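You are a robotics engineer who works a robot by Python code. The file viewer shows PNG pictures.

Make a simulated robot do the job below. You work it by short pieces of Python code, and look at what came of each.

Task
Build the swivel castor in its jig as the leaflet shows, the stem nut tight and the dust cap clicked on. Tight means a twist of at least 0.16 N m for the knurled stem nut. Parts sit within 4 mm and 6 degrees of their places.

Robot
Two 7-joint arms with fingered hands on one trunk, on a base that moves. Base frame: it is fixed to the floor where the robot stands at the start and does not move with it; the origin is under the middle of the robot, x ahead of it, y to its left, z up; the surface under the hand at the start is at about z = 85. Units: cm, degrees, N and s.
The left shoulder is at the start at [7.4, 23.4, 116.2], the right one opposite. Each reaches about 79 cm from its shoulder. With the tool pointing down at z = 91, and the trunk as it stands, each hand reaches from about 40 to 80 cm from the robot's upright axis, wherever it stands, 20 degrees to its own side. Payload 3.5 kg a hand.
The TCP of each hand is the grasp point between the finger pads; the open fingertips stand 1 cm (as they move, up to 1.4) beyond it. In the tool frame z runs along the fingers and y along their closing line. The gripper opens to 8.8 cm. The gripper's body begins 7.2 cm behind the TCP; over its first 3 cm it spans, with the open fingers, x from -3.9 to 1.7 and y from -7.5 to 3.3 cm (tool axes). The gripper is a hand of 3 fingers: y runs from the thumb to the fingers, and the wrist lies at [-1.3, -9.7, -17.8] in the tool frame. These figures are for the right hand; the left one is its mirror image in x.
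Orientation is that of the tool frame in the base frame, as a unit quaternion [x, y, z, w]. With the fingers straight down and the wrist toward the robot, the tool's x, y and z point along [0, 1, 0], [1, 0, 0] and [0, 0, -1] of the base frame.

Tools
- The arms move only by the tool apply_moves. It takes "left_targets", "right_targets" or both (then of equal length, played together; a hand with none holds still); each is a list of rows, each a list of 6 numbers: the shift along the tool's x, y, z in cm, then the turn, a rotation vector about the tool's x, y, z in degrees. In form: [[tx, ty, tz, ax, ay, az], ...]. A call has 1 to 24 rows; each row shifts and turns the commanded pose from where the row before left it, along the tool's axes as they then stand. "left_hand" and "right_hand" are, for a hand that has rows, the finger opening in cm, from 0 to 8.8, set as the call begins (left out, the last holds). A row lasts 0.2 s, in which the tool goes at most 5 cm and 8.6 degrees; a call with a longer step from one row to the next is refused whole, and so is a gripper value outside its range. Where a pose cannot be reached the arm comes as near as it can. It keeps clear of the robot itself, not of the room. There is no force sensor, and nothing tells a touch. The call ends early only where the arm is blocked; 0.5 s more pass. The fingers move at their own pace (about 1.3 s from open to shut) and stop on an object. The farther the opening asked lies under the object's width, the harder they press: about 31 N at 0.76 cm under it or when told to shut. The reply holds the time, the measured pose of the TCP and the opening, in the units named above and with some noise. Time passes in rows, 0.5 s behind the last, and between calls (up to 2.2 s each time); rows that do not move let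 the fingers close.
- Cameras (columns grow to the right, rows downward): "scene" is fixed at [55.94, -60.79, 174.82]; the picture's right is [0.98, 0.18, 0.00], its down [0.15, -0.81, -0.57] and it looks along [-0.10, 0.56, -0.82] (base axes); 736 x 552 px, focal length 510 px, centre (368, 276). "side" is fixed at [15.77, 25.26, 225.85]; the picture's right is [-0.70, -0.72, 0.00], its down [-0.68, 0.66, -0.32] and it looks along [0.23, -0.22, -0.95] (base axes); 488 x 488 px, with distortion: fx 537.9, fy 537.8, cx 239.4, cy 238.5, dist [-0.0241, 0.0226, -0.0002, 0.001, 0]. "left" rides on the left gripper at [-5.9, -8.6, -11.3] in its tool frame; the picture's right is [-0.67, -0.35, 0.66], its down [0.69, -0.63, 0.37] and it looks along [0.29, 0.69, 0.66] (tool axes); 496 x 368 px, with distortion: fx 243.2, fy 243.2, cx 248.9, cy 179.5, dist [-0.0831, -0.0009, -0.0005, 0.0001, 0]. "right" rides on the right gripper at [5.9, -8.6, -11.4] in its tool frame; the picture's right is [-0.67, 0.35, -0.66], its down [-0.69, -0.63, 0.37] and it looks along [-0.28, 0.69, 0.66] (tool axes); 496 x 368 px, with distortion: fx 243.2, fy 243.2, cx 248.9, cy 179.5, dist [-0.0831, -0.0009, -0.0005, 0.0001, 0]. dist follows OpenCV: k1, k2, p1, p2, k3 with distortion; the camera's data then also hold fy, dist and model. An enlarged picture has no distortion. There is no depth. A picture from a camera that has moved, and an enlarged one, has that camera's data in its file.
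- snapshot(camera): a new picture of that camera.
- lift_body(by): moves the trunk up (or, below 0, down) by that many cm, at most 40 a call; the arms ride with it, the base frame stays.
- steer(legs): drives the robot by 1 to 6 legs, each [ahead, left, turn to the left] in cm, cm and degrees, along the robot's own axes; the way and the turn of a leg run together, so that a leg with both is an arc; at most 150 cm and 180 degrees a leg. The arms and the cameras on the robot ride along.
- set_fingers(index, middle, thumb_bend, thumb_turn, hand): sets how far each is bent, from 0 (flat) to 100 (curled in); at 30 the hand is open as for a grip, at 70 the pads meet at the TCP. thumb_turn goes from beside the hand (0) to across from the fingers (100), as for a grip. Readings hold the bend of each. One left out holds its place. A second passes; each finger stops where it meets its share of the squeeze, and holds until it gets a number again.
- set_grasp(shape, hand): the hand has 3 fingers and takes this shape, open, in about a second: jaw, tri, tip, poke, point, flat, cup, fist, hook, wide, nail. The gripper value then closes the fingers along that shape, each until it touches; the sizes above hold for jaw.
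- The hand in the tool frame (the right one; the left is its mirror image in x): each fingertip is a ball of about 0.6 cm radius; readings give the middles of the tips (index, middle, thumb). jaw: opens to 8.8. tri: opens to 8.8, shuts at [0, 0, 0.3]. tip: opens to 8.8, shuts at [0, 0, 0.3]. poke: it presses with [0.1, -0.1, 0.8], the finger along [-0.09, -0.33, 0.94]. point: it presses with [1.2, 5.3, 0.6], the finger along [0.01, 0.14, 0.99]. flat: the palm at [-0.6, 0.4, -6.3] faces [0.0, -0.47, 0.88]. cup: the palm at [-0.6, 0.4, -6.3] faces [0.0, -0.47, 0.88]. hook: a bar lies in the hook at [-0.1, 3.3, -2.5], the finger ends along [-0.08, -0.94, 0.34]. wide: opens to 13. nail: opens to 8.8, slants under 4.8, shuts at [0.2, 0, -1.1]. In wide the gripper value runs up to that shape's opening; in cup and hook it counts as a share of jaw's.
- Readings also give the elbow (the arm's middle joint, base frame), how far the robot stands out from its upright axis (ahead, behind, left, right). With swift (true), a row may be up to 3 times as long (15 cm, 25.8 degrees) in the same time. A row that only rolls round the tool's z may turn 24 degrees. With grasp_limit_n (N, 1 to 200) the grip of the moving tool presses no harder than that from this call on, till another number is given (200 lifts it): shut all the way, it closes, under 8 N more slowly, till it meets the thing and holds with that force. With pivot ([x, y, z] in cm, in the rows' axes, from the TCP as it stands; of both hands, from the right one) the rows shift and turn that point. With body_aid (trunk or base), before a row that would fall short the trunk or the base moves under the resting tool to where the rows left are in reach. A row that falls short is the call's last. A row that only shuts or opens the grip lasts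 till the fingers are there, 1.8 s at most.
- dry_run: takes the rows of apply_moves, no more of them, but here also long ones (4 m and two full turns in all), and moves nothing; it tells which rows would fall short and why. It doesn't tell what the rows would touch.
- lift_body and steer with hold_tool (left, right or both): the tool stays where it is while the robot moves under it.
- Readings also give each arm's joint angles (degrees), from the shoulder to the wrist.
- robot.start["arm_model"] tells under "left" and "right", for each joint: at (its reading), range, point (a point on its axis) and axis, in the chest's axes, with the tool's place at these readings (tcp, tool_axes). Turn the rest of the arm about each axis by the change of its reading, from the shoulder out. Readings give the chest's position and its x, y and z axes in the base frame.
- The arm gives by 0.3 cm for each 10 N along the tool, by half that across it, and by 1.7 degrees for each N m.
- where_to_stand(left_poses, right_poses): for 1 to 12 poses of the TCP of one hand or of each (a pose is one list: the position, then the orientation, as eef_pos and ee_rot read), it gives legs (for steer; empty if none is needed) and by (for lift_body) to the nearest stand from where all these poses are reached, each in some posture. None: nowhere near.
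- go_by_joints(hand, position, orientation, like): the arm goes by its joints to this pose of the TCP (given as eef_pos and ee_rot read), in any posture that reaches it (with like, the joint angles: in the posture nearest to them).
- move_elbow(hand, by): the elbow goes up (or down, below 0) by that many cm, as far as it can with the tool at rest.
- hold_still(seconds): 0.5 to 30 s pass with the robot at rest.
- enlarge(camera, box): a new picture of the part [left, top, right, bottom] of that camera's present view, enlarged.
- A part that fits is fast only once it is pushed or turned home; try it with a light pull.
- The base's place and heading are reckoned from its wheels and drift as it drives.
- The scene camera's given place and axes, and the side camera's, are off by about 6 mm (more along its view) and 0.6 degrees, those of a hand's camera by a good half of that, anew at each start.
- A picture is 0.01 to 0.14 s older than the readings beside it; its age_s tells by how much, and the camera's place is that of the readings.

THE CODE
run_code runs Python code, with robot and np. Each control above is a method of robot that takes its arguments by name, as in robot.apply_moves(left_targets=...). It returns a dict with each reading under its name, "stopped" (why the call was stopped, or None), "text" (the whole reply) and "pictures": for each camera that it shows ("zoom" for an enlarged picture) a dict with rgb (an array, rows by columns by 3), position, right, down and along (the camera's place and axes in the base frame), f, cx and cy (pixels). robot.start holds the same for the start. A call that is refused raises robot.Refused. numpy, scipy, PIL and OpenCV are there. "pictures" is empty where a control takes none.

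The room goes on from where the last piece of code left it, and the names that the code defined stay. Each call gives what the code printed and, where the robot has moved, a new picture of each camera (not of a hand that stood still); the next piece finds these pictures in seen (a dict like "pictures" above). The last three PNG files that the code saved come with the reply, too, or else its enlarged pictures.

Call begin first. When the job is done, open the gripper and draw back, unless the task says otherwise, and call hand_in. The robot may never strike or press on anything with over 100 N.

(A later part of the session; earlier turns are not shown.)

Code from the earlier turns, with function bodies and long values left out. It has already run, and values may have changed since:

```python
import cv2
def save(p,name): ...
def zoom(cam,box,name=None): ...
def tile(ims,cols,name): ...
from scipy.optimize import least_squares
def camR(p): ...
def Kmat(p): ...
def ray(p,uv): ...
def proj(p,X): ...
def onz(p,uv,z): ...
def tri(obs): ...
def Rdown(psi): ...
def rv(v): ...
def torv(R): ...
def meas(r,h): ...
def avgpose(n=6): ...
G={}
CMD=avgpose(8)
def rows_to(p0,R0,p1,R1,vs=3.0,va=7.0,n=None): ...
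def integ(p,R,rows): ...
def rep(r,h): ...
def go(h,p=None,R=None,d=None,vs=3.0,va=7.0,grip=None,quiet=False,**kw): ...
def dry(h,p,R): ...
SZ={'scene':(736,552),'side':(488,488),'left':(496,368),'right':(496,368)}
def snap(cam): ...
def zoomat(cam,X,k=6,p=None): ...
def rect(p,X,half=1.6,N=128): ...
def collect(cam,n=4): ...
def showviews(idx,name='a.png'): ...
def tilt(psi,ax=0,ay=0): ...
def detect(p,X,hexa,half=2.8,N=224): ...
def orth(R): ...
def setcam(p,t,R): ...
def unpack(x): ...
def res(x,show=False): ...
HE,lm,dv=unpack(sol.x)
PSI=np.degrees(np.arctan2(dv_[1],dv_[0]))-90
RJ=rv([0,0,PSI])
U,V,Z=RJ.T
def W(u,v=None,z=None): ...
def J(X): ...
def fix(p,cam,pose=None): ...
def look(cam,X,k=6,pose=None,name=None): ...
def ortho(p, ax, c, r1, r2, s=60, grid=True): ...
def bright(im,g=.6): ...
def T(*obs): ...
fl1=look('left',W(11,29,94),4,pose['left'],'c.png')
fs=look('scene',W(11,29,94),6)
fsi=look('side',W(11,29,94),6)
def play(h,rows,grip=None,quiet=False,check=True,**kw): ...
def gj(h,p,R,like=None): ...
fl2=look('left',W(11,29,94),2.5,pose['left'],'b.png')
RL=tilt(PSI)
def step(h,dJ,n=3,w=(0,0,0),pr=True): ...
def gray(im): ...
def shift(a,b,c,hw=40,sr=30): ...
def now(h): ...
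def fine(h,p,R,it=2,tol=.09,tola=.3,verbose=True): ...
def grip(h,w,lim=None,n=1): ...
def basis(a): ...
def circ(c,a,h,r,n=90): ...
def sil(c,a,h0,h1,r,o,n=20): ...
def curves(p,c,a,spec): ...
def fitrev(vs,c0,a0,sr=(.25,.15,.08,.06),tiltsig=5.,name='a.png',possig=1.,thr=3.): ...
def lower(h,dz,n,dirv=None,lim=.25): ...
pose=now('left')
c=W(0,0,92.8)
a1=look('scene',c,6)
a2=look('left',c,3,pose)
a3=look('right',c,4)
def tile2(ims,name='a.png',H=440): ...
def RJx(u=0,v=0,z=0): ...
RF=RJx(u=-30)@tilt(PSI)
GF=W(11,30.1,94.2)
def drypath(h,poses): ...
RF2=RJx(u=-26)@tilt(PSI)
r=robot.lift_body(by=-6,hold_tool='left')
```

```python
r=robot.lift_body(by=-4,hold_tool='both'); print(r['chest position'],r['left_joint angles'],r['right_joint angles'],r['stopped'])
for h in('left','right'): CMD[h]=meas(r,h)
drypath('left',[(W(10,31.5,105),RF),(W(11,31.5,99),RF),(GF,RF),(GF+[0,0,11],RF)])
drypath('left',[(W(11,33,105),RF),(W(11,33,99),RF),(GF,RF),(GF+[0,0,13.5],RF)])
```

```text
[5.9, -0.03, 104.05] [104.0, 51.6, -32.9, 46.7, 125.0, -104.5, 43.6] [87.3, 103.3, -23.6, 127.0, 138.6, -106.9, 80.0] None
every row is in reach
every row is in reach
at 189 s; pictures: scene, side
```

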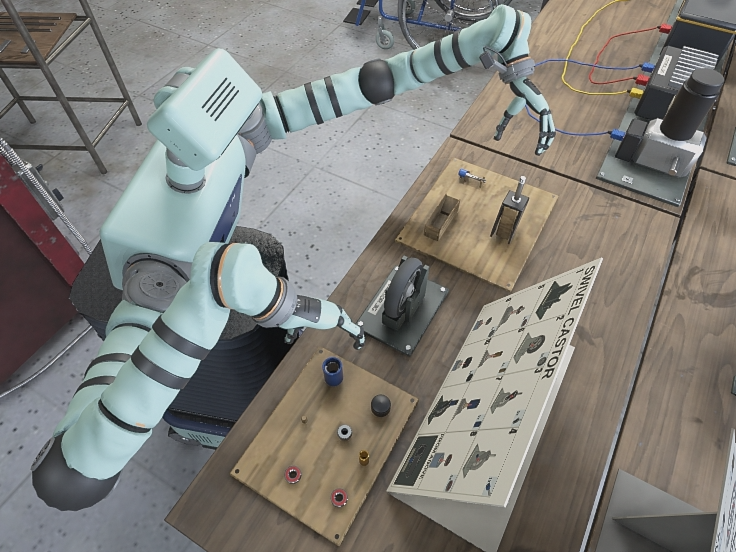

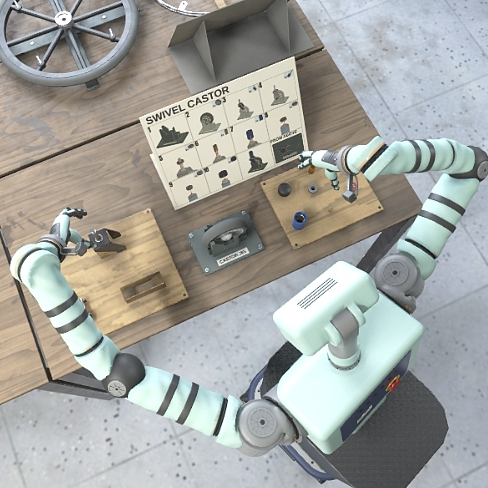

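```python
go('left',W(11,32.5,105.5),RF,vs=2)
go('left',W(11,31.8,97.5),RF,vs=1.5)
pose=fine('left',W(11,31.8,97.5),RF)
c=W(11,30,97)
a1=look('scene',c,5);a2=look('left',c,2,pose);a3=look('side',c,5)
tile2([a1,a2,a3])
```

```text
left pos [ 73.07  21.66 105.15] err [ 0.191 -0.211 -0.35 ] rot err [-0.11 -0.04  0.04] w 7.16 J [104.7, 45.5, -32.1, 30.3, 120.4, -100.6, 29.1] stop None
left pos [72.73 21.23 97.22] err [ 0.087  0.018 -0.28 ] rot err [-0.11 -0.04  0.04] w 7.16 J [90.6, 47.5, -30.6, 45.8, 117.1, -91.3, 29.2] stop None
fine left 2 J [11.082 31.71  97.43 ] e [ 0.082 -0.09  -0.07 ] a [ 0.087 -0.199  0.073]
at 195 s; pictures: scene, left, side, a.png
```

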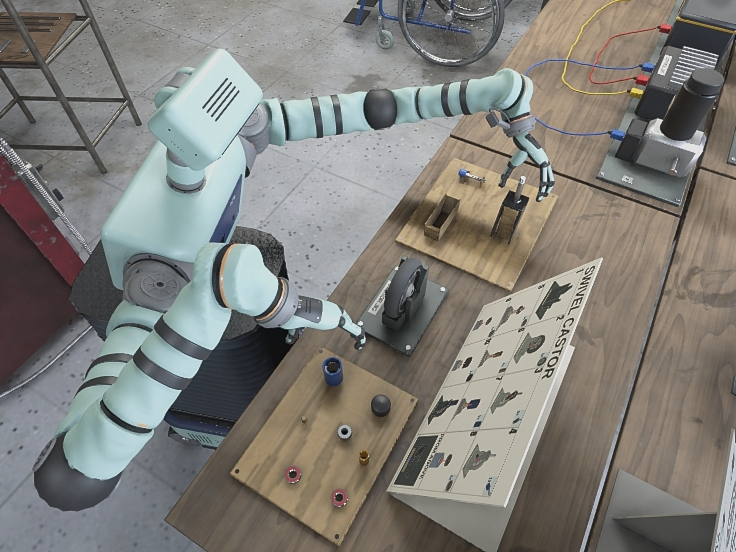

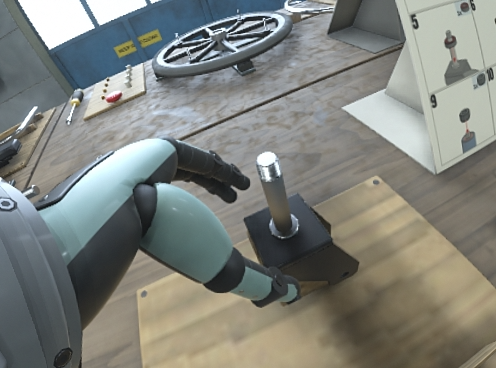

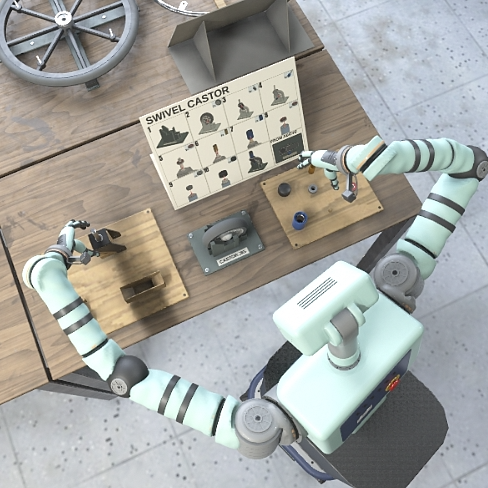

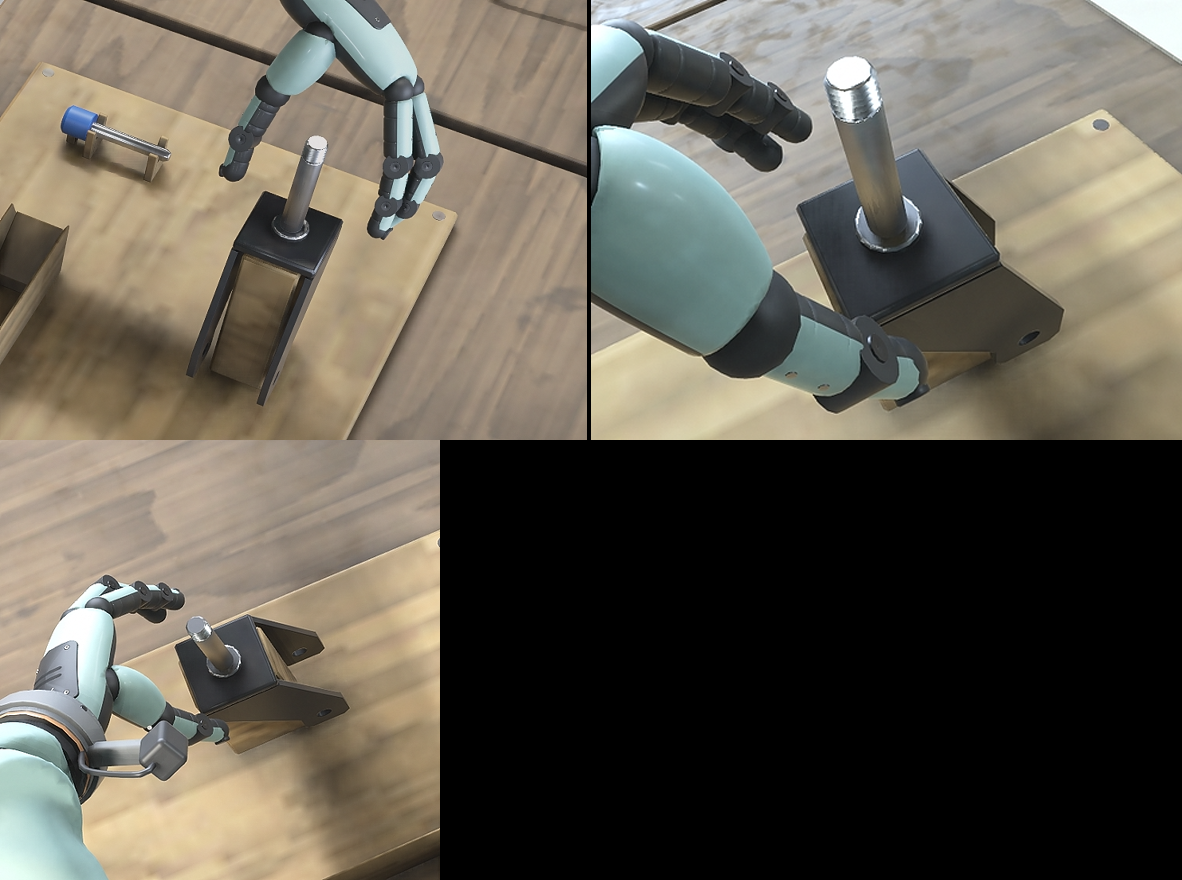

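```python
GF=W(11,30.0,94.4)
go('left',GF,RF,vs=1)
fine('left',GF,RF)
grip('left',0,25)
pg=now('left')
go('left',d=[0,0,2],vs=.7)
pose=now('left');print(G['last']['left_fingertips'])
c=W(11,29,96.5)
a1=look('scene',c,5);a2=look('left',c,2,pose);a3=look('side',c,5)
tile2([a1,a2,a3])
```

```text
left pos [72.27 19.67 94.33] err [ 0.235  0.152 -0.07 ] rot err [ 0.01 -0.22  0.07] w 7.16 J [85.6, 47.5, -30.8, 53.2, 114.2, -86.5, 30.9] stop None
fine left 2 J [10.818 29.841 94.38 ] e [-0.182 -0.159 -0.02 ] a [-0.074  0.149 -0.117]
grip 3.61 [[-0.48, 2.7, 0.27], [0.92, 2.58, 0.28], [0.08, -2.55, 0.27]] [52.0, 52.0, 55.0, 100.0] J [10.805 29.847 94.35 ] None
left pos [71.95 19.52 96.28] err [-0.085  0.002 -0.12 ] rot err [ 0.01  0.32 -0.16] w 3.55 J [88.0, 47.8, -31.0, 52.3, 115.6, -89.2, 32.9] stop None
[[-0.48, 2.7, 0.27], [0.92, 2.58, 0.28], [-0.08, -2.65, 0.29]]
at 203 s; pictures: scene, left, side, a.png
```

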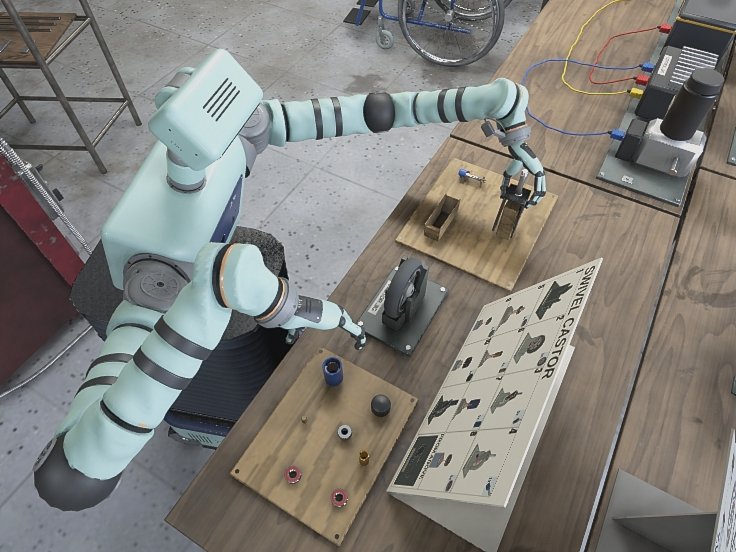

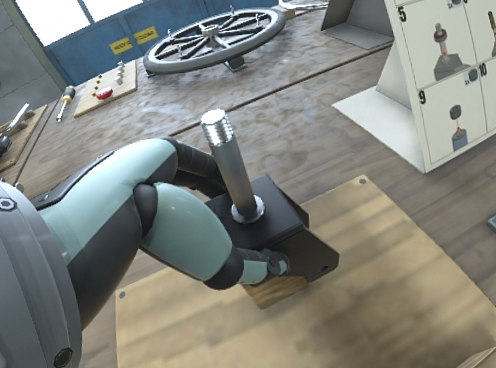

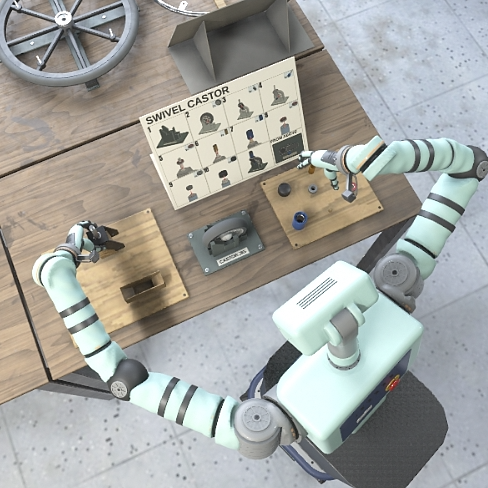

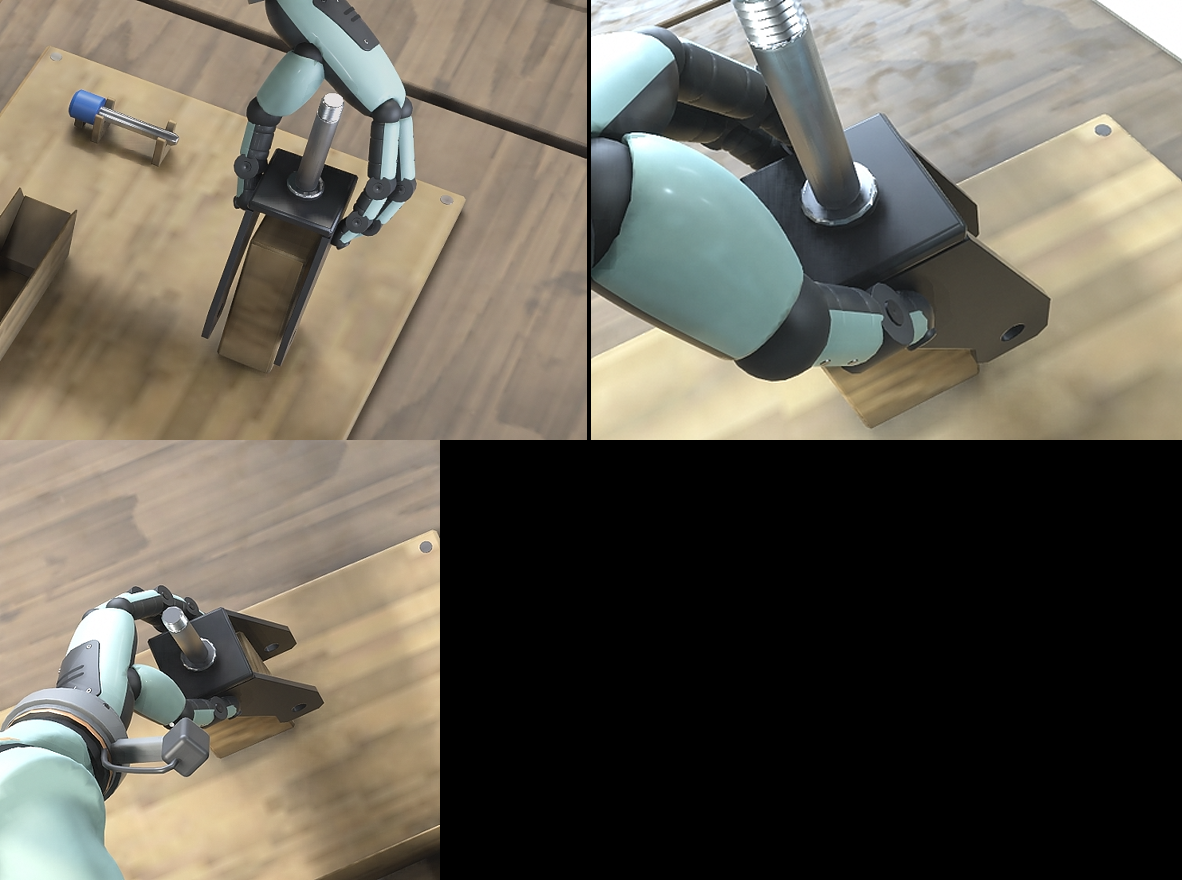

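```python
go('left',W(11,30,106),vs=1.5)
go('left',W(8,26,108),vs=2)
go('left',W(0,3.45,108),vs=2.5)
pose=fine('left',W(0,3.45,108),RF); print(G['last']['left_fingertips'])
def campose(cam,verbose=True):
    P,Q=now(cam); p=fix(snap(cam),cam,(P,Q)); Wd,H=SZ[cam]; ob=[]
    for k,X in lm.items():
        c=(X-p['position'])@camR(p).T
        if c[2]<5 or np.linalg.norm(c[:2])/c[2]>1.3 or np.linalg.norm(c)>55: continue
        uv=proj(p,X)[0]
        if not(10<uv[0]<Wd-10 and 10<uv[1]<H-10): continue
        z=fix(zoomat(cam,X,6,p),cam,(P,Q)); s_,uv,Pd,rad=detect(z,X,k[0]=='j',1.0,80)
        if s_>3.6 and np.linalg.norm(Pd-X)<.35: ob.append((k,z,uv))
    def rs(x):
        o=list(x/[.05,.05,.05,.07,.07,.07])
        for k,z,uv in ob:
            zz=fix(z,cam,(P+x[:3],rv(x[3:])@Q)); o+=list((proj(zz,lm[k])[0]-uv)/z['f']*np.linalg.norm(lm[k]-zz['position'])/.02)
        return o
    so=least_squares(rs,np.zeros(6),loss='soft_l1',f_scale=2); x=so.x
    if verbose: print('campose',cam,[o[0] for o in ob],x,'res',np.abs(so.fun[6:]).max()*.02 if ob else None)
    return P+x[:3],rv(x[3:])@Q
pl=campose('left'); pr=campose('right')
c=W(0,2,108)
f1=look('scene',c,5);f2=look('left',W(0,2,109),1.8,pl);f3=look('side',c,6);f4=look('right',W(0,2,106),3,pr)
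tile([f1['rgb'],f2['rgb'],f3['rgb'],f4['rgb']],2,'a.png')
```

```text
left pos [ 72.07  19.54 106.14] err [0.035 0.022 0.14 ] rot err [ 0.01  0.32 -0.16] w 3.49 J [103.0, 46.0, -31.3, 38.8, 119.5, -100.7, 36.1] stop None
left pos [ 67.79  16.76 108.22] err [-0.07  -0.007  0.22 ] rot err [0.18 0.17 0.06] w 3.49 J [99.4, 53.3, -34.3, 60.9, 123.1, -98.8, 50.9] stop None
left pos [ 52.54  -1.98 108.05] err [-0.172 -0.225  0.05 ] rot err [0.04 0.38 0.09] w 3.46 J [104.6, 50.7, -44.9, 102.9, 111.3, -89.4, 94.9] stop None
fine left 2 J [  0.023   3.527 108.12 ] e [0.023 0.077 0.12 ] a [ 0.241 -0.173  0.066]
[[-0.48, 2.7, 0.27], [0.92, 2.58, 0.28], [0.01, -2.59, 0.35]]
campose left ['jNR', 'jFL', 'rFL', 'rNL'] [-0.089  0.053 -0.146  0.107  0.035 -0.081] res 0.01223926923642136
campose right ['jNL', 'jNR', 'jFR', 'rFL', 'rNL', 'rFR'] [ 0.007  0.03  -0.072  0.094  0.008 -0.083] res 0.018656419479054744
at 212 s; pictures: scene, left, side, a.png
```

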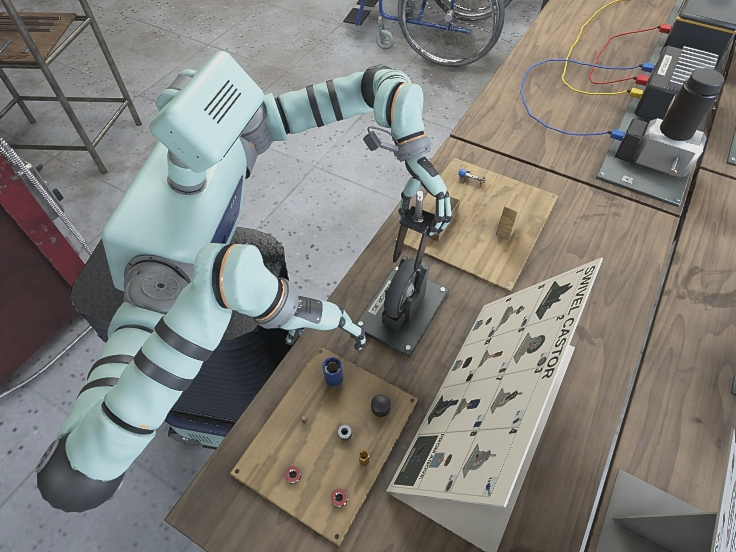

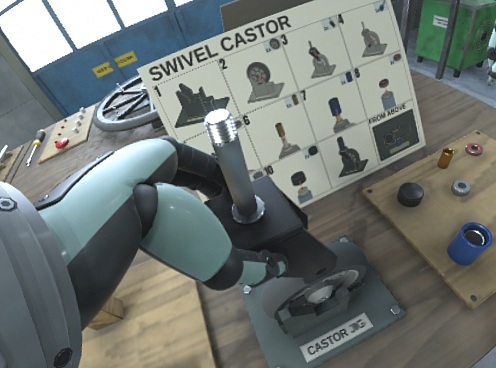

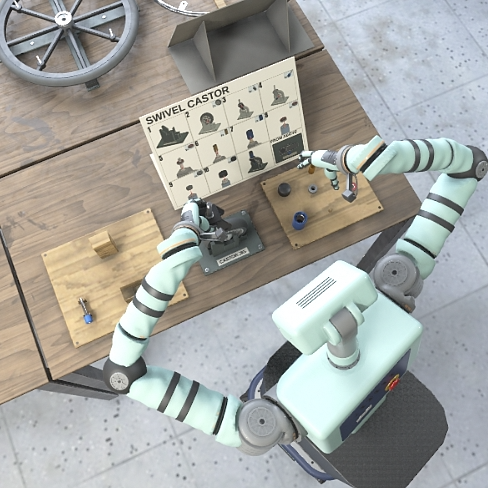

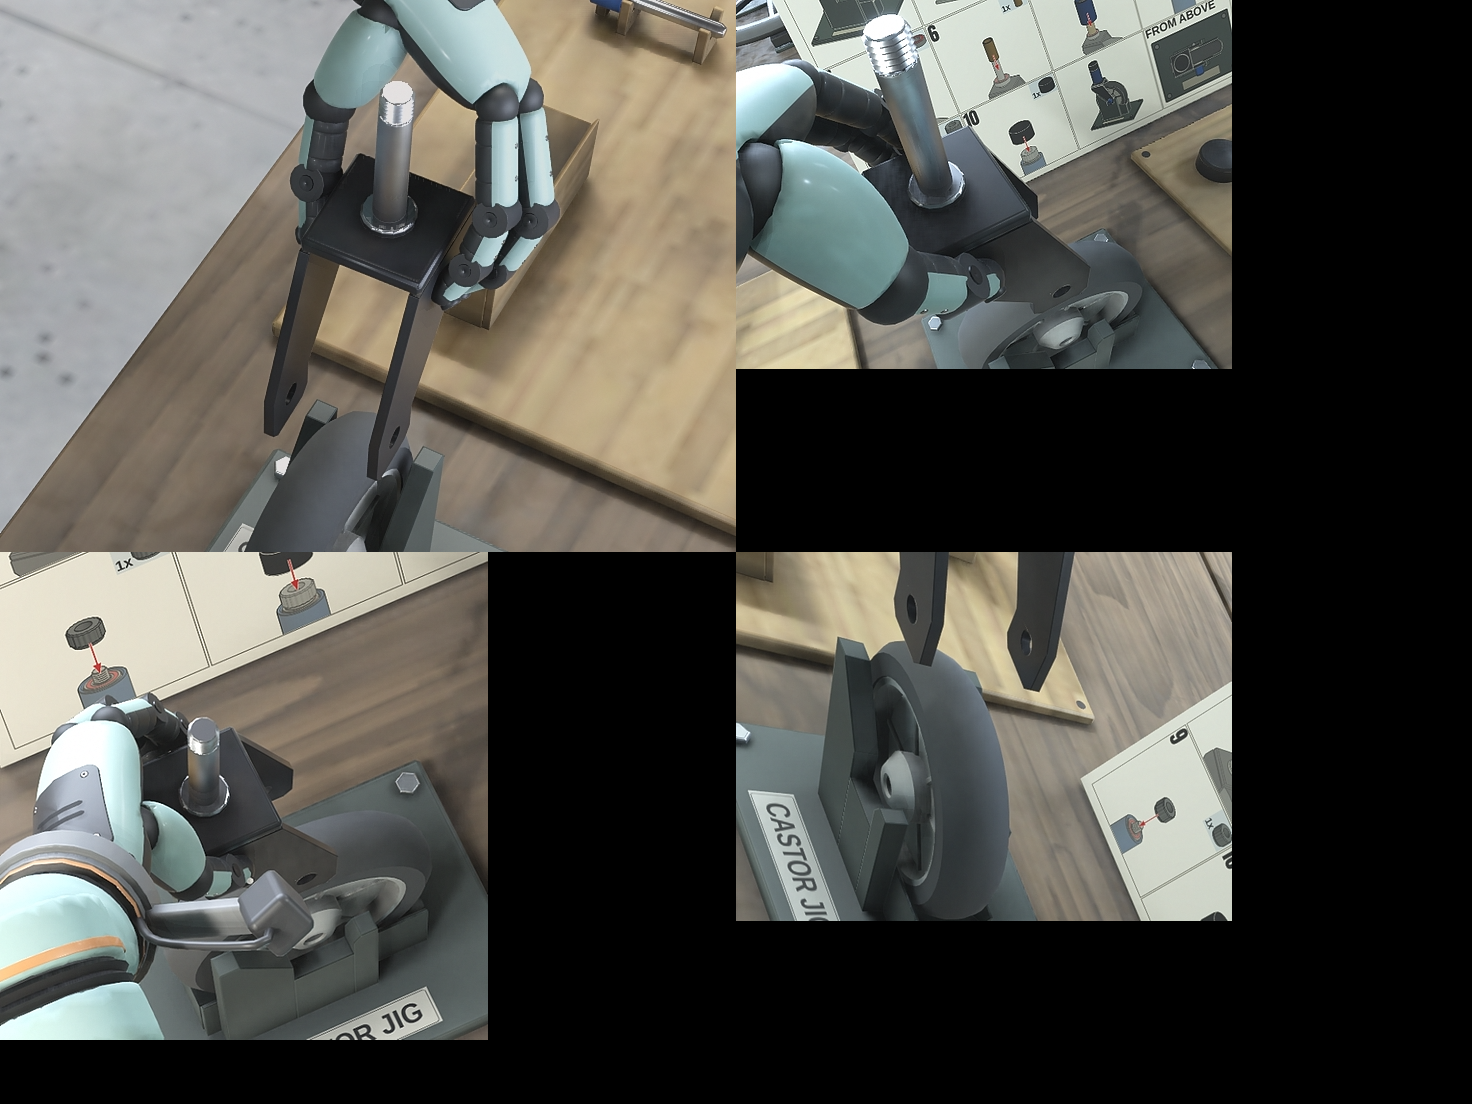

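```python
FM={'top':[0,3.45,13.9],'col':[0,3.45,7.65],'fo':[-2.22,0,0],'fi':[-1.9,0,0],'bo':[2.22,0,0],'bi':[1.9,0,0]}
def fitpts(M,obs,c0):
    def rs(x):
        o=[]
        for k,p,uv in obs:
            X=W(x[:3]+rv(x[3:])@np.array(M[k])); o+=list((proj(p,X)[0]-uv)/p['f']*((X-p['position'])@p['along']))
        return o
    so=least_squares(rs,np.r_[c0,0,0,0]); print('pose J',so.x[:3],'rot',so.x[3:],'\nres',so.fun.round(2)); return so.x
xf=fitpts(FM,[('top',f1,(398,94)),('col',f1,(389,214)),('fi',f1,(291,393)),('bo',f1,(394,437)),('top',f2,(151,30)),('col',f2,(201,185)),('fo',f2,(326,291)),('top',f3,(201,176)),('col',f3,(206,242)),('fo',f3,(309,326)),('fo',f4,(176,57)),('bi',f4,(291,90))],[0,0,102])
print(J(pl[0]))
```

```text
pose J [  0.013   0.407 101.97 ] rot [2.933 0.226 1.966] 
res [-0.   -0.08 -0.04  0.   -0.04  0.05 -0.07 -0.02 -0.1  -0.13 -0.01  0.02 -0.06 -0.04  0.09  0.01 -0.05 -0.   -0.12 -0.01  0.03  0.1  -0.12  0.07]
[ -0.078   3.547 107.964]
at 212 s; pictures: none, as the robot has not moved
```

```python
t_=T((f1,(398,94)),(f2,(151,30)),(f3,(201,176)))
c_=T((f1,(389,214)),(f2,(201,185)),(f3,(206,242)))
h_=T((f2,(326,291)),(f3,(309,326)),(f4,(176,57)))
b_=T((f1,(394,437)),(f4,(291,90)))
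print(np.linalg.norm(t_-c_))
T((fs,(390,762-552)),(fsi,(942-736,786-552)),(fl2,(188,181)))
LEG=np.array([[1.2,6.9],[-1.38,1.3],[-1.38,-.92],[-1.0,-1.3],[1.0,-1.3],[1.38,-.92],[1.38,.5],[5.7,5.9],[5.7,6.9]])
def wire(p,x,g=.7):
    im=bright(p['rgb'],g).copy(); f=lambda P:proj(p,W(x[:3]+np.array(P)@rv(x[3:]).T))
    def pl_(P,cl=True): cv2.polylines(im,[np.round(f(P)*8).astype(np.int32)],cl,(0,255,0),1,cv2.LINE_AA,3)
    th=np.linspace(0,6.283,24)
    for u in(-2.25,2.25):
        pl_(np.c_[np.full(len(LEG),u),LEG]); pl_(np.c_[np.full(24,u),.45*np.cos(th),.45*np.sin(th)])
    pl_([[-2.25,1.2,7.4],[2.25,1.2,7.4],[2.25,5.7,7.4],[-2.25,5.7,7.4]])
    for z,r_ in((13.9,.48),(7.65,.95)): pl_(np.c_[r_*np.cos(th),3.45+r_*np.sin(th),np.full(24,z)])
    return im
x0_=np.array([11,26.55,88.5,0,0,0])
tile([wire(p,x0_) for p in(fs,fl2,fsi,fl1)],2,'a.png');tile([wire(p,xf) for p in(f1,f2,f3,f4)],2,'b.png')
```

```text
[ -0.001   3.151 115.881] [0.039 0.076 0.081]
[ -0.059   3.443 109.799] [0.041 0.001 0.041]
[ -2.294   0.284 102.102] [0.04  0.041 0.025]
[  2.212   0.72  101.787] [0.087 0.087]
6.08901002739408
[11.01  30.06  96.327] [0.062 0.04  0.102]
at 212 s; pictures: a.png, b.png
```

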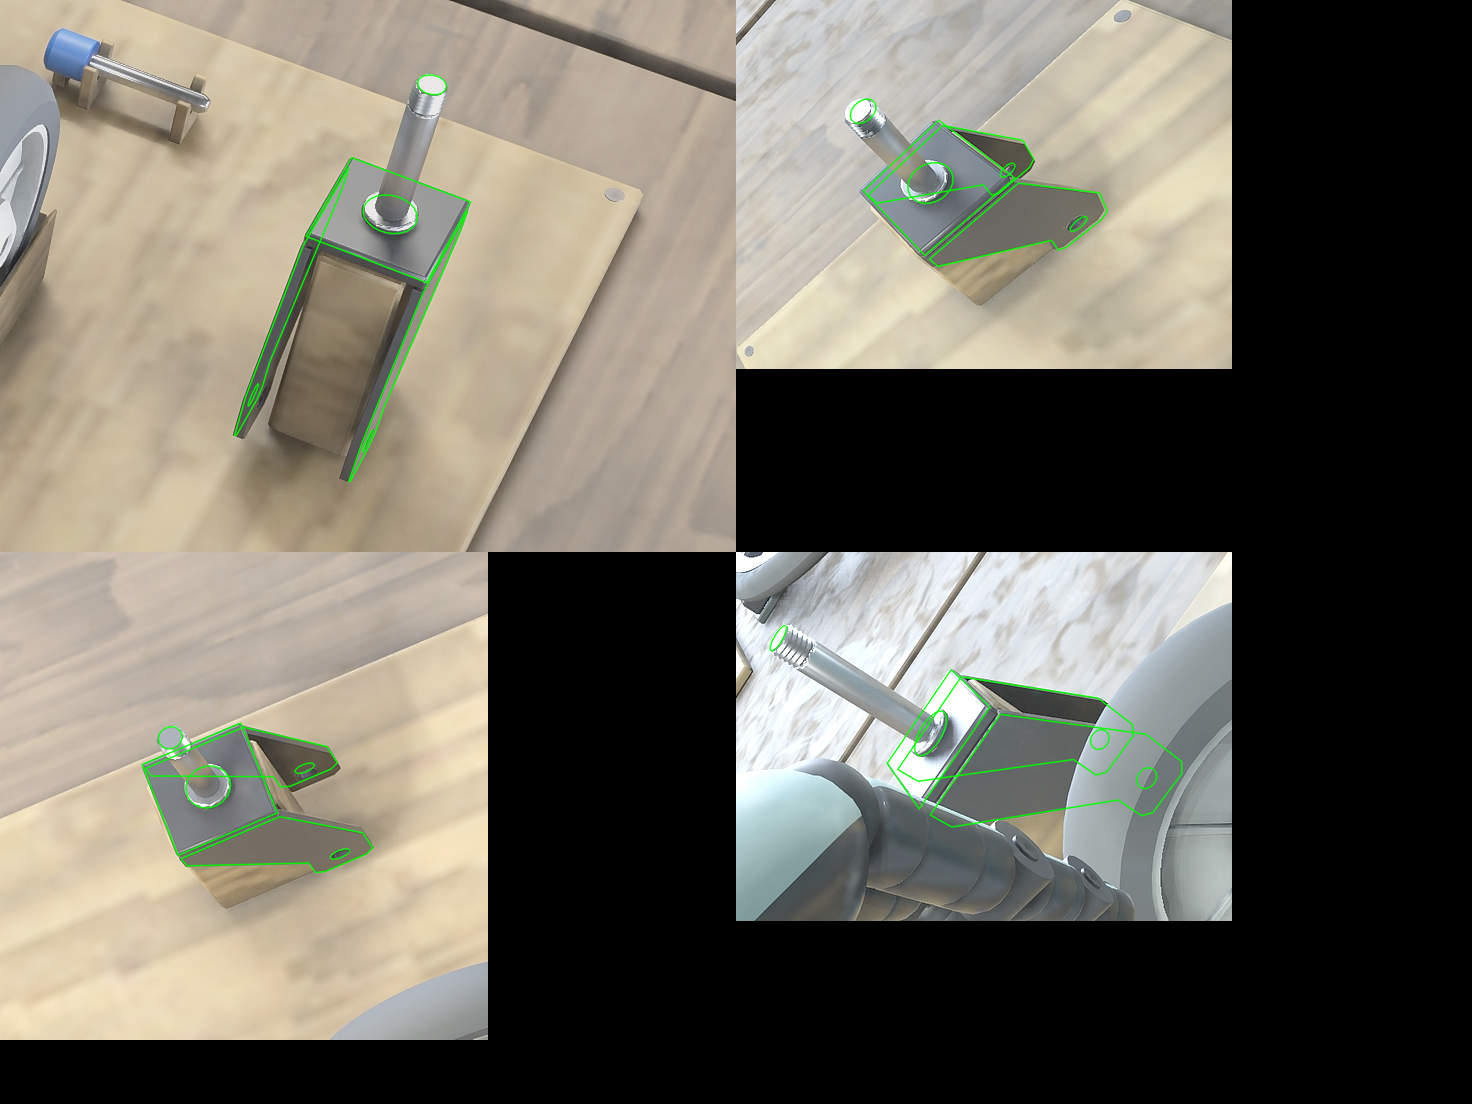

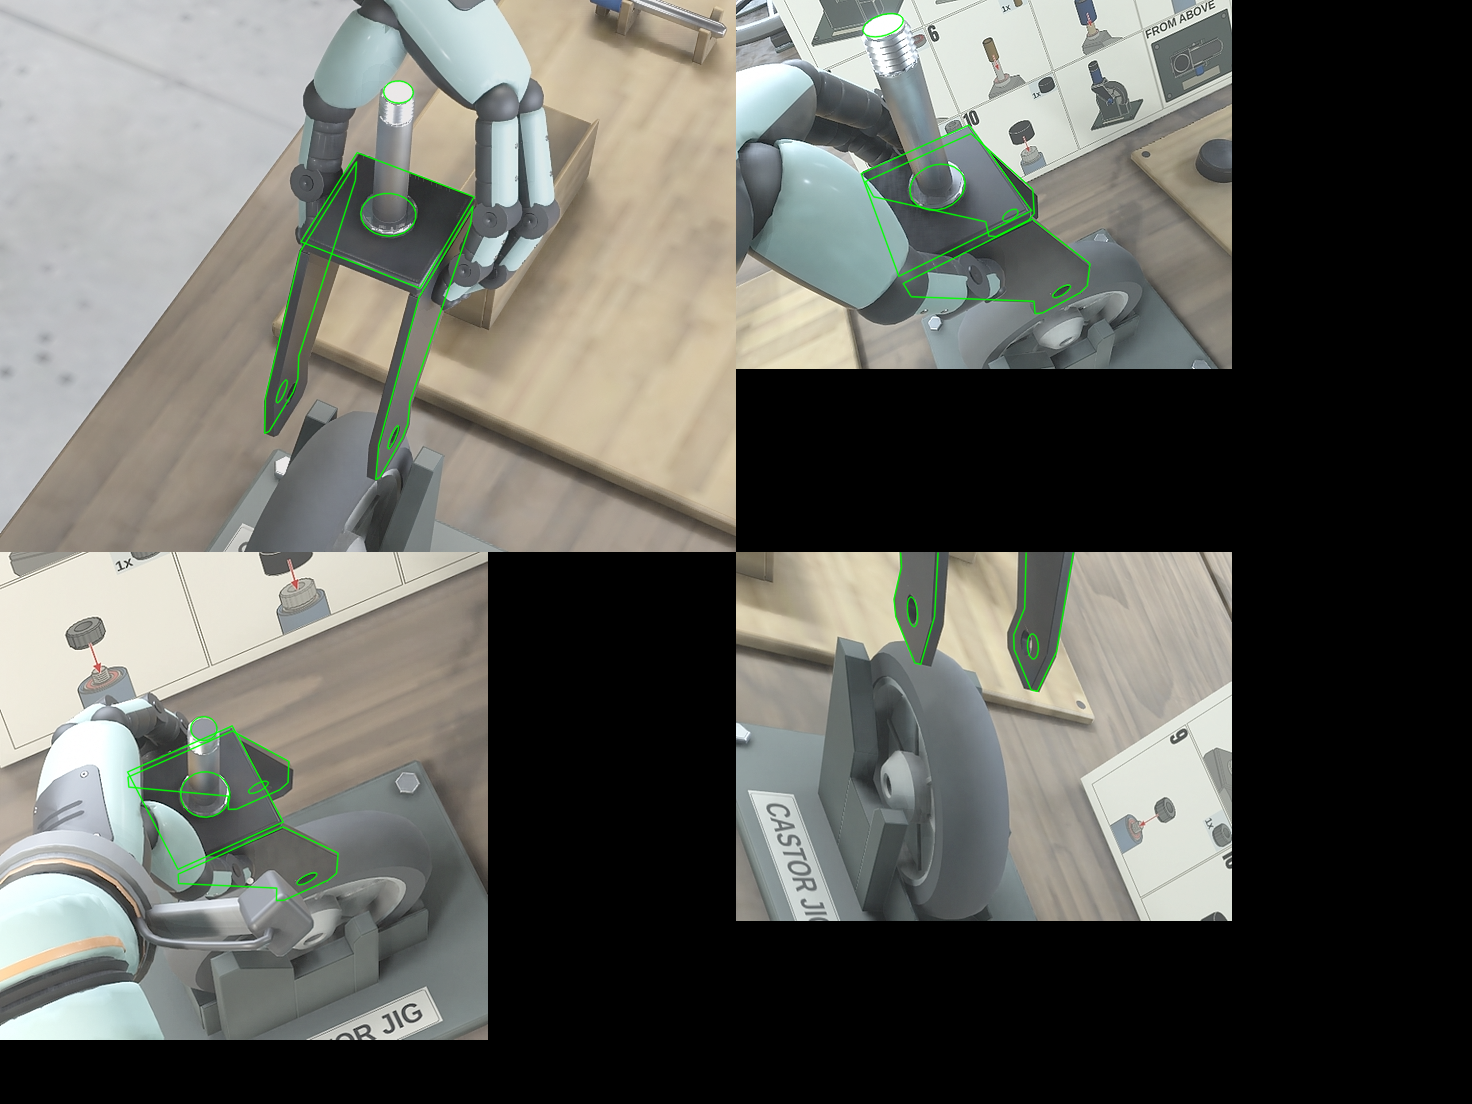

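```python
def inhand(pose,x):
    P,Q=pose; return Q.T@(W(x[:3])-P),Q.T@RJ@rv(x[3:])
def handfor(ih,x):
    Q=RJ@rv(x[3:])@ih[1].T; return W(x[:3])-Q@ih[0],Q
def objpose(pose,ih):
    P,Q=pose; return np.r_[J(P+Q@ih[0]),torv(RJ.T@Q@ih[1])]
ihF=inhand(pl,xf)
go('left',*handfor(ihF,np.array([0,0,101.5,0,0,0])),va=2)
fine('left',*handfor(ihF,np.array([0,0,101.5,0,0,0])),it=1)
go('left',*handfor(ihF,np.array([0,0,96.2,0,0,0])),vs=.8)
fine('left',*handfor(ihF,np.array([0,0,96.2,0,0,0])))
def forkviews(name='a.png'):
    pl=campose('left'); x=objpose(pl,ihF); print('fork',x,G['last']['left_fingertips'])
    c=W(x[:3]+[0,1.5,4.5])
    vs=[look('scene',c,5),look('left',c+[0,0,2],1.8,pl),look('side',c,6),look('right',W(x[:3]+[0,0,0]),4,campose('right',False))]
    tile([wire(p,x) for p in vs],2,name); return pl,x,vs
pl,x,vs=forkviews()
```

```text
left pos [ 52.7   -1.77 107.35] err [-0.008 -0.01   0.025] rot err [ 0.05 -0.43  0.11] w 3.46 J [100.8, 51.3, -42.7, 104.0, 110.2, -86.2, 91.2] stop None
fine left 0 J [  0.006   3.426 107.34 ] e [ 0.009 -0.018  0.015] a [ 0.17  -0.237  0.068]
left pos [ 52.79  -1.67 102.  ] err [ 0.082  0.09  -0.025] rot err [ 0.08 -0.28  0.07] w 3.46 J [92.4, 50.3, -42.7, 108.6, 102.2, -82.7, 90.7] stop None
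fine left 0 J [  0.045   3.556 102.01 ] e [ 0.047  0.112 -0.015] a [ 0.17  -0.237  0.068]
campose left ['jNR', 'rFL'] [-0.031  0.097 -0.024  0.038  0.002 -0.042] res 0.011475452077562823
fork [ 0.     0.211 96.159  0.205 -0.223  0.025] [[-0.48, 2.7, 0.27], [0.92, 2.58, 0.28], [0.01, -2.59, 0.35]]
at 217 s; pictures: scene, left, side, a.png
```

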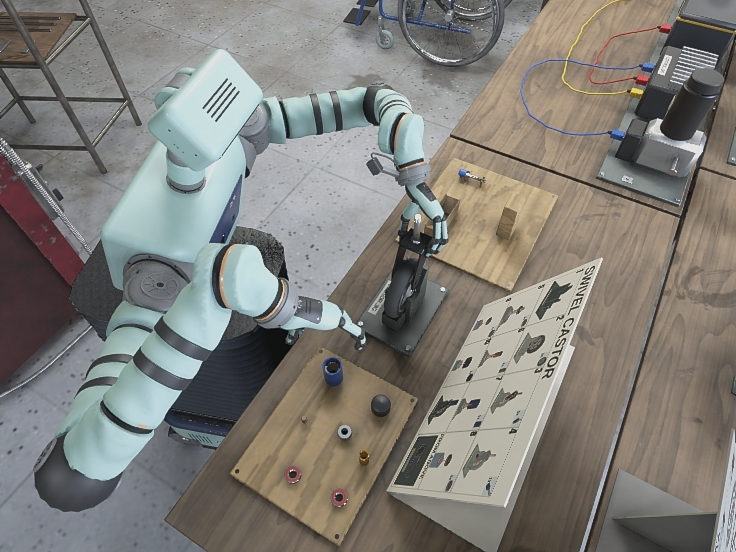

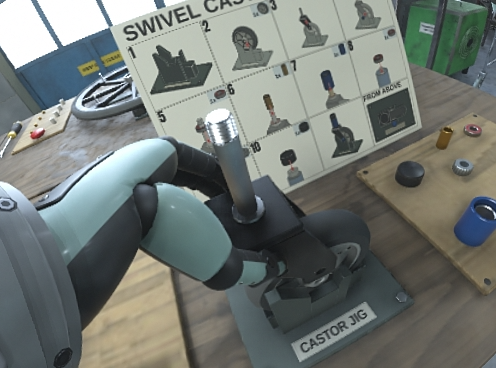

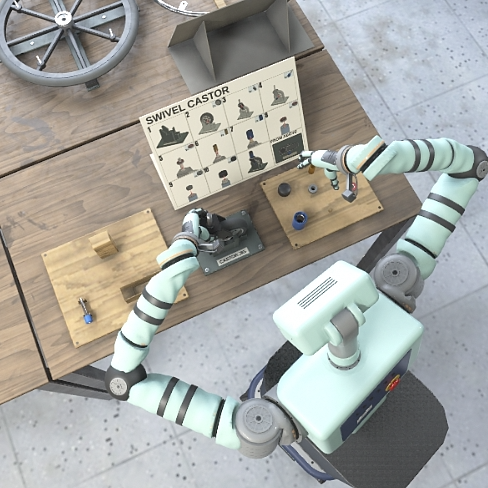

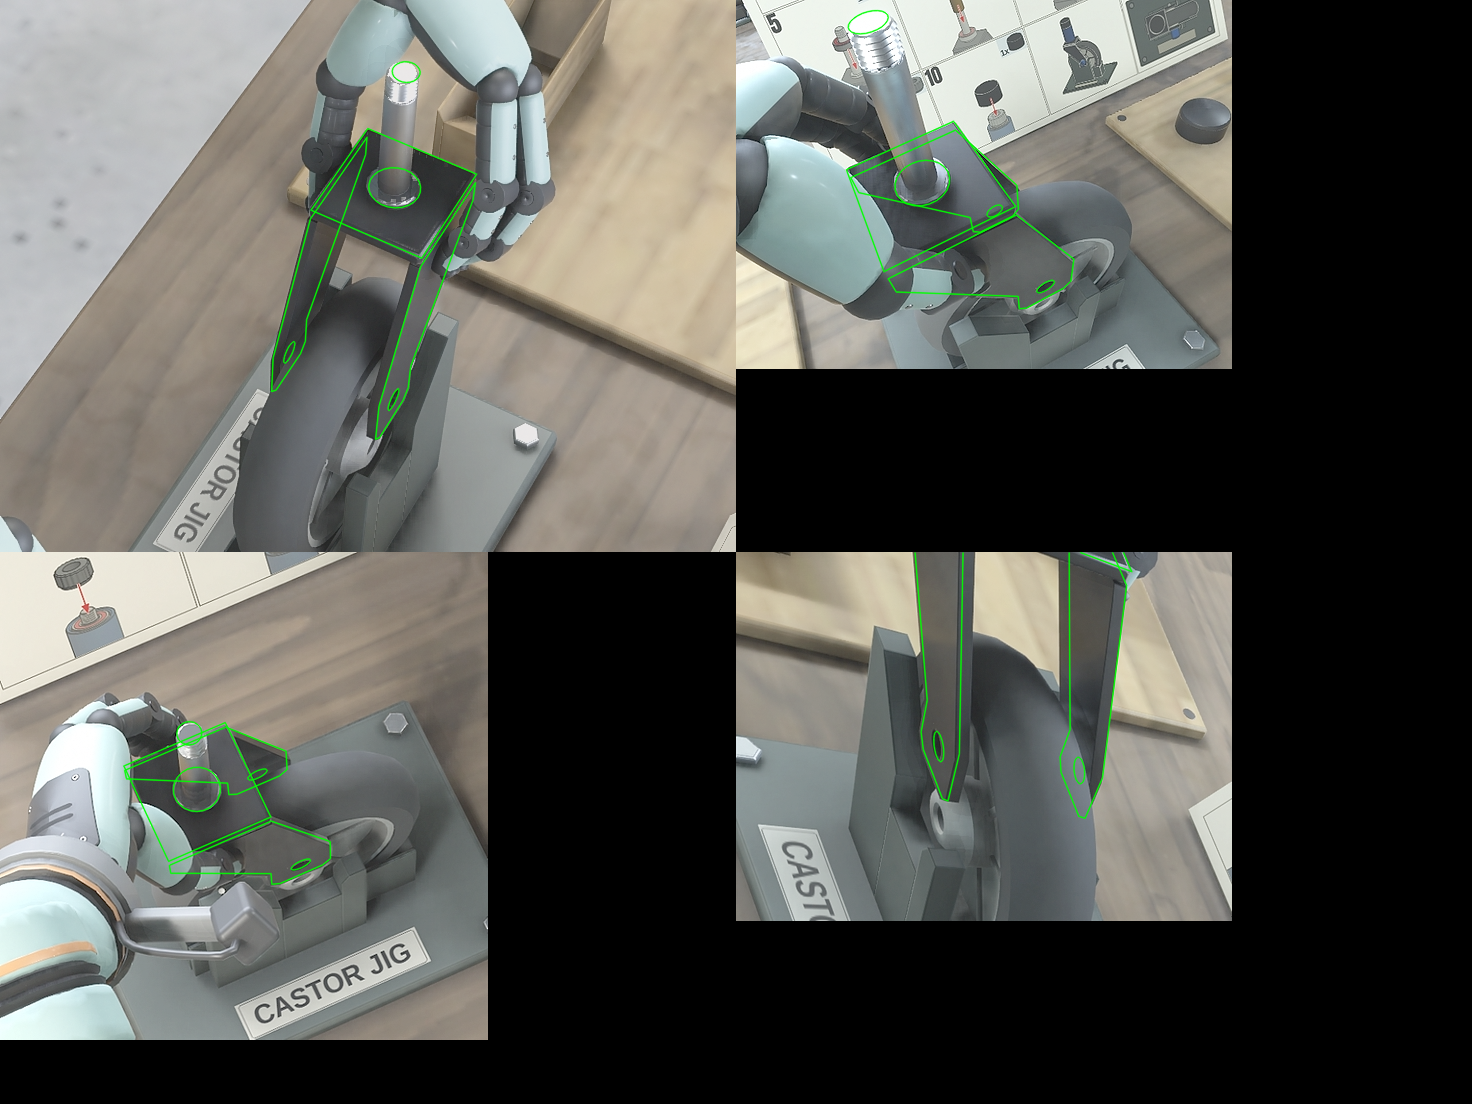

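```python
go('left',d=-V*.17-Z*.6)
pl=campose('left'); print(objpose(pl,ihF))
r=lower('left',.4,7,lim=.3)
pl,x,vs=forkviews()
```

```text
left pos [ 52.79  -1.84 101.41] err [ 0.139  0.08  -0.015] rot err [ 0.08 -0.28  0.07] w 3.46 J [91.8, 49.9, -43.0, 108.7, 101.3, -82.2, 90.6] stop None
campose left ['jNR', 'rFL'] [ 0.01   0.049  0.002  0.003 -0.021 -0.019] res 0.009043900097038069
[ 0.113  0.026 95.586  0.18  -0.255  0.048]
0.40 lag -0.03 J [  0.097   3.352 100.99 ] rot [0. 0. 0.] w 3.47
0.80 lag 0.07 J [ -0.029   3.434 100.69 ] rot [0. 0. 0.] w 3.44
1.20 lag -0.13 J [  0.062   3.329 100.09 ] rot [0. 0. 0.] w 3.44
1.60 lag 0.06 J [-0.028  3.403 99.88 ] rot [0. 0. 0.] w 3.44
2.00 lag -0.14 J [ 0.08   3.399 99.28 ] rot [-0.06 -0.09  0.03] w 3.44
2.40 lag 0.02 J [ 0.175  3.369 99.04 ] rot [-0.06 -0.09  0.03] w 3.44
2.80 lag -0.03 J [ 0.073  3.418 98.59 ] rot [-0.13 -0.18  0.05] w 3.48
campose left ['jNR', 'rFL'] [-0.034  0.097 -0.042  0.058  0.012  0.003] res 0.006884581319353545
fork [ 0.073  0.047 92.708  0.091 -0.383  0.123] [[-0.61, 2.66, 0.32], [0.89, 2.62, 0.28], [-0.08, -2.75, 0.32]]
at 223 s; pictures: scene, left, side, a.png
```

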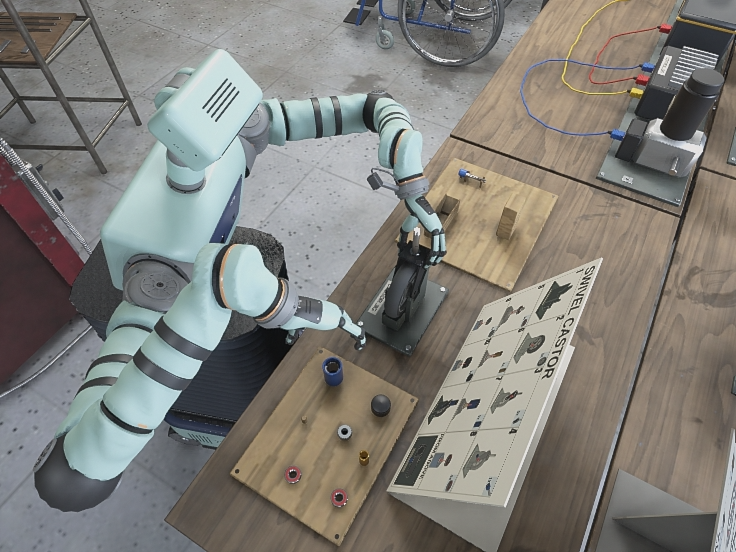

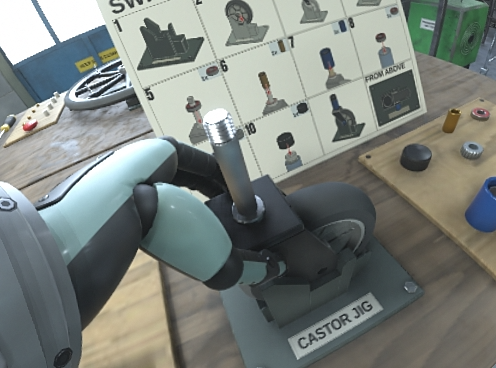

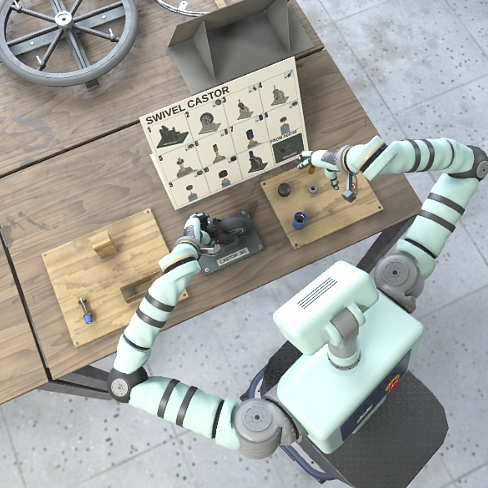

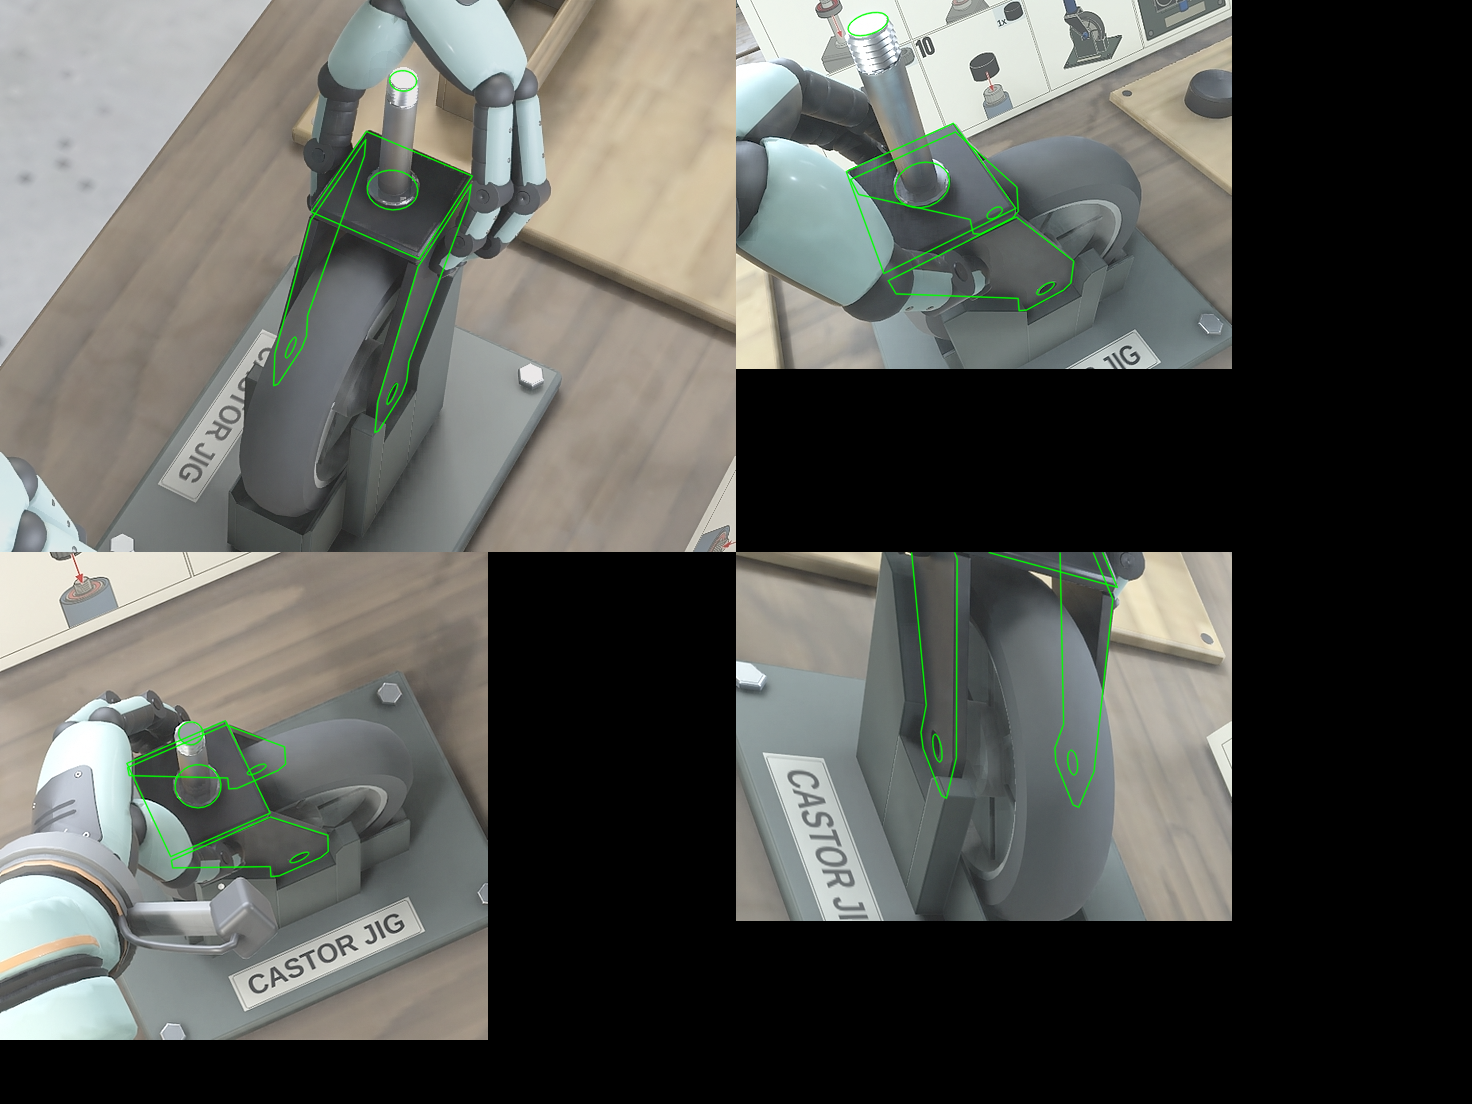

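```python
r=lower('left',.15,2,lim=.2)
go('left',d=Z*.15)
grip('left',7.0)
go('left',d=-CMD['left'][1][:,2]*9,vs=1.2)
pl=campose('left'); x=np.array([0,0,92.8,0,0,0]); c=W(0,1.5,98)
vs=[look('scene',c,5),look('left',c,2,pl),look('side',c,6),look('right',W(0,0,95),3,campose('right',False))]
tile([wire(p,x) for p in vs],2,'a.png')
```

```text
0.15 lag 0.12 J [ 0.099  3.406 98.55 ] rot [0. 0. 0.] w 3.48
0.30 lag 0.29 J [-0.004  3.454 98.57 ] rot [0. 0. 0.] w 3.51
left pos [52.71 -1.77 98.57] err [0.059 0.15  0.095] rot err [-0.13 -0.56  0.17] w 3.52 J [87.9, 49.6, -43.7, 110.6, 97.0, -79.7, 89.7] stop None
grip 7.07 [[-0.47, 4.11, 0.4], [1.02, 4.13, 0.31], [0.03, -4.16, 0.28]] [38.0, 38.0, 38.0, 98.0] J [-0.012  3.419 98.41 ] None
left pos [ 54.3    2.88 106.13] err [-0.098  0.277  0.073] rot err [-0.06 -0.21  0.23] w 7.07 J [94.6, 56.2, -39.5, 103.7, 112.6, -85.0, 83.5] stop None
campose left ['jNL', 'jNR', 'rFL'] [ 0.067  0.037 -0.082  0.088 -0.049 -0.149] res 0.012814532771605821
at 230 s; pictures: scene, left, side, a.png
```

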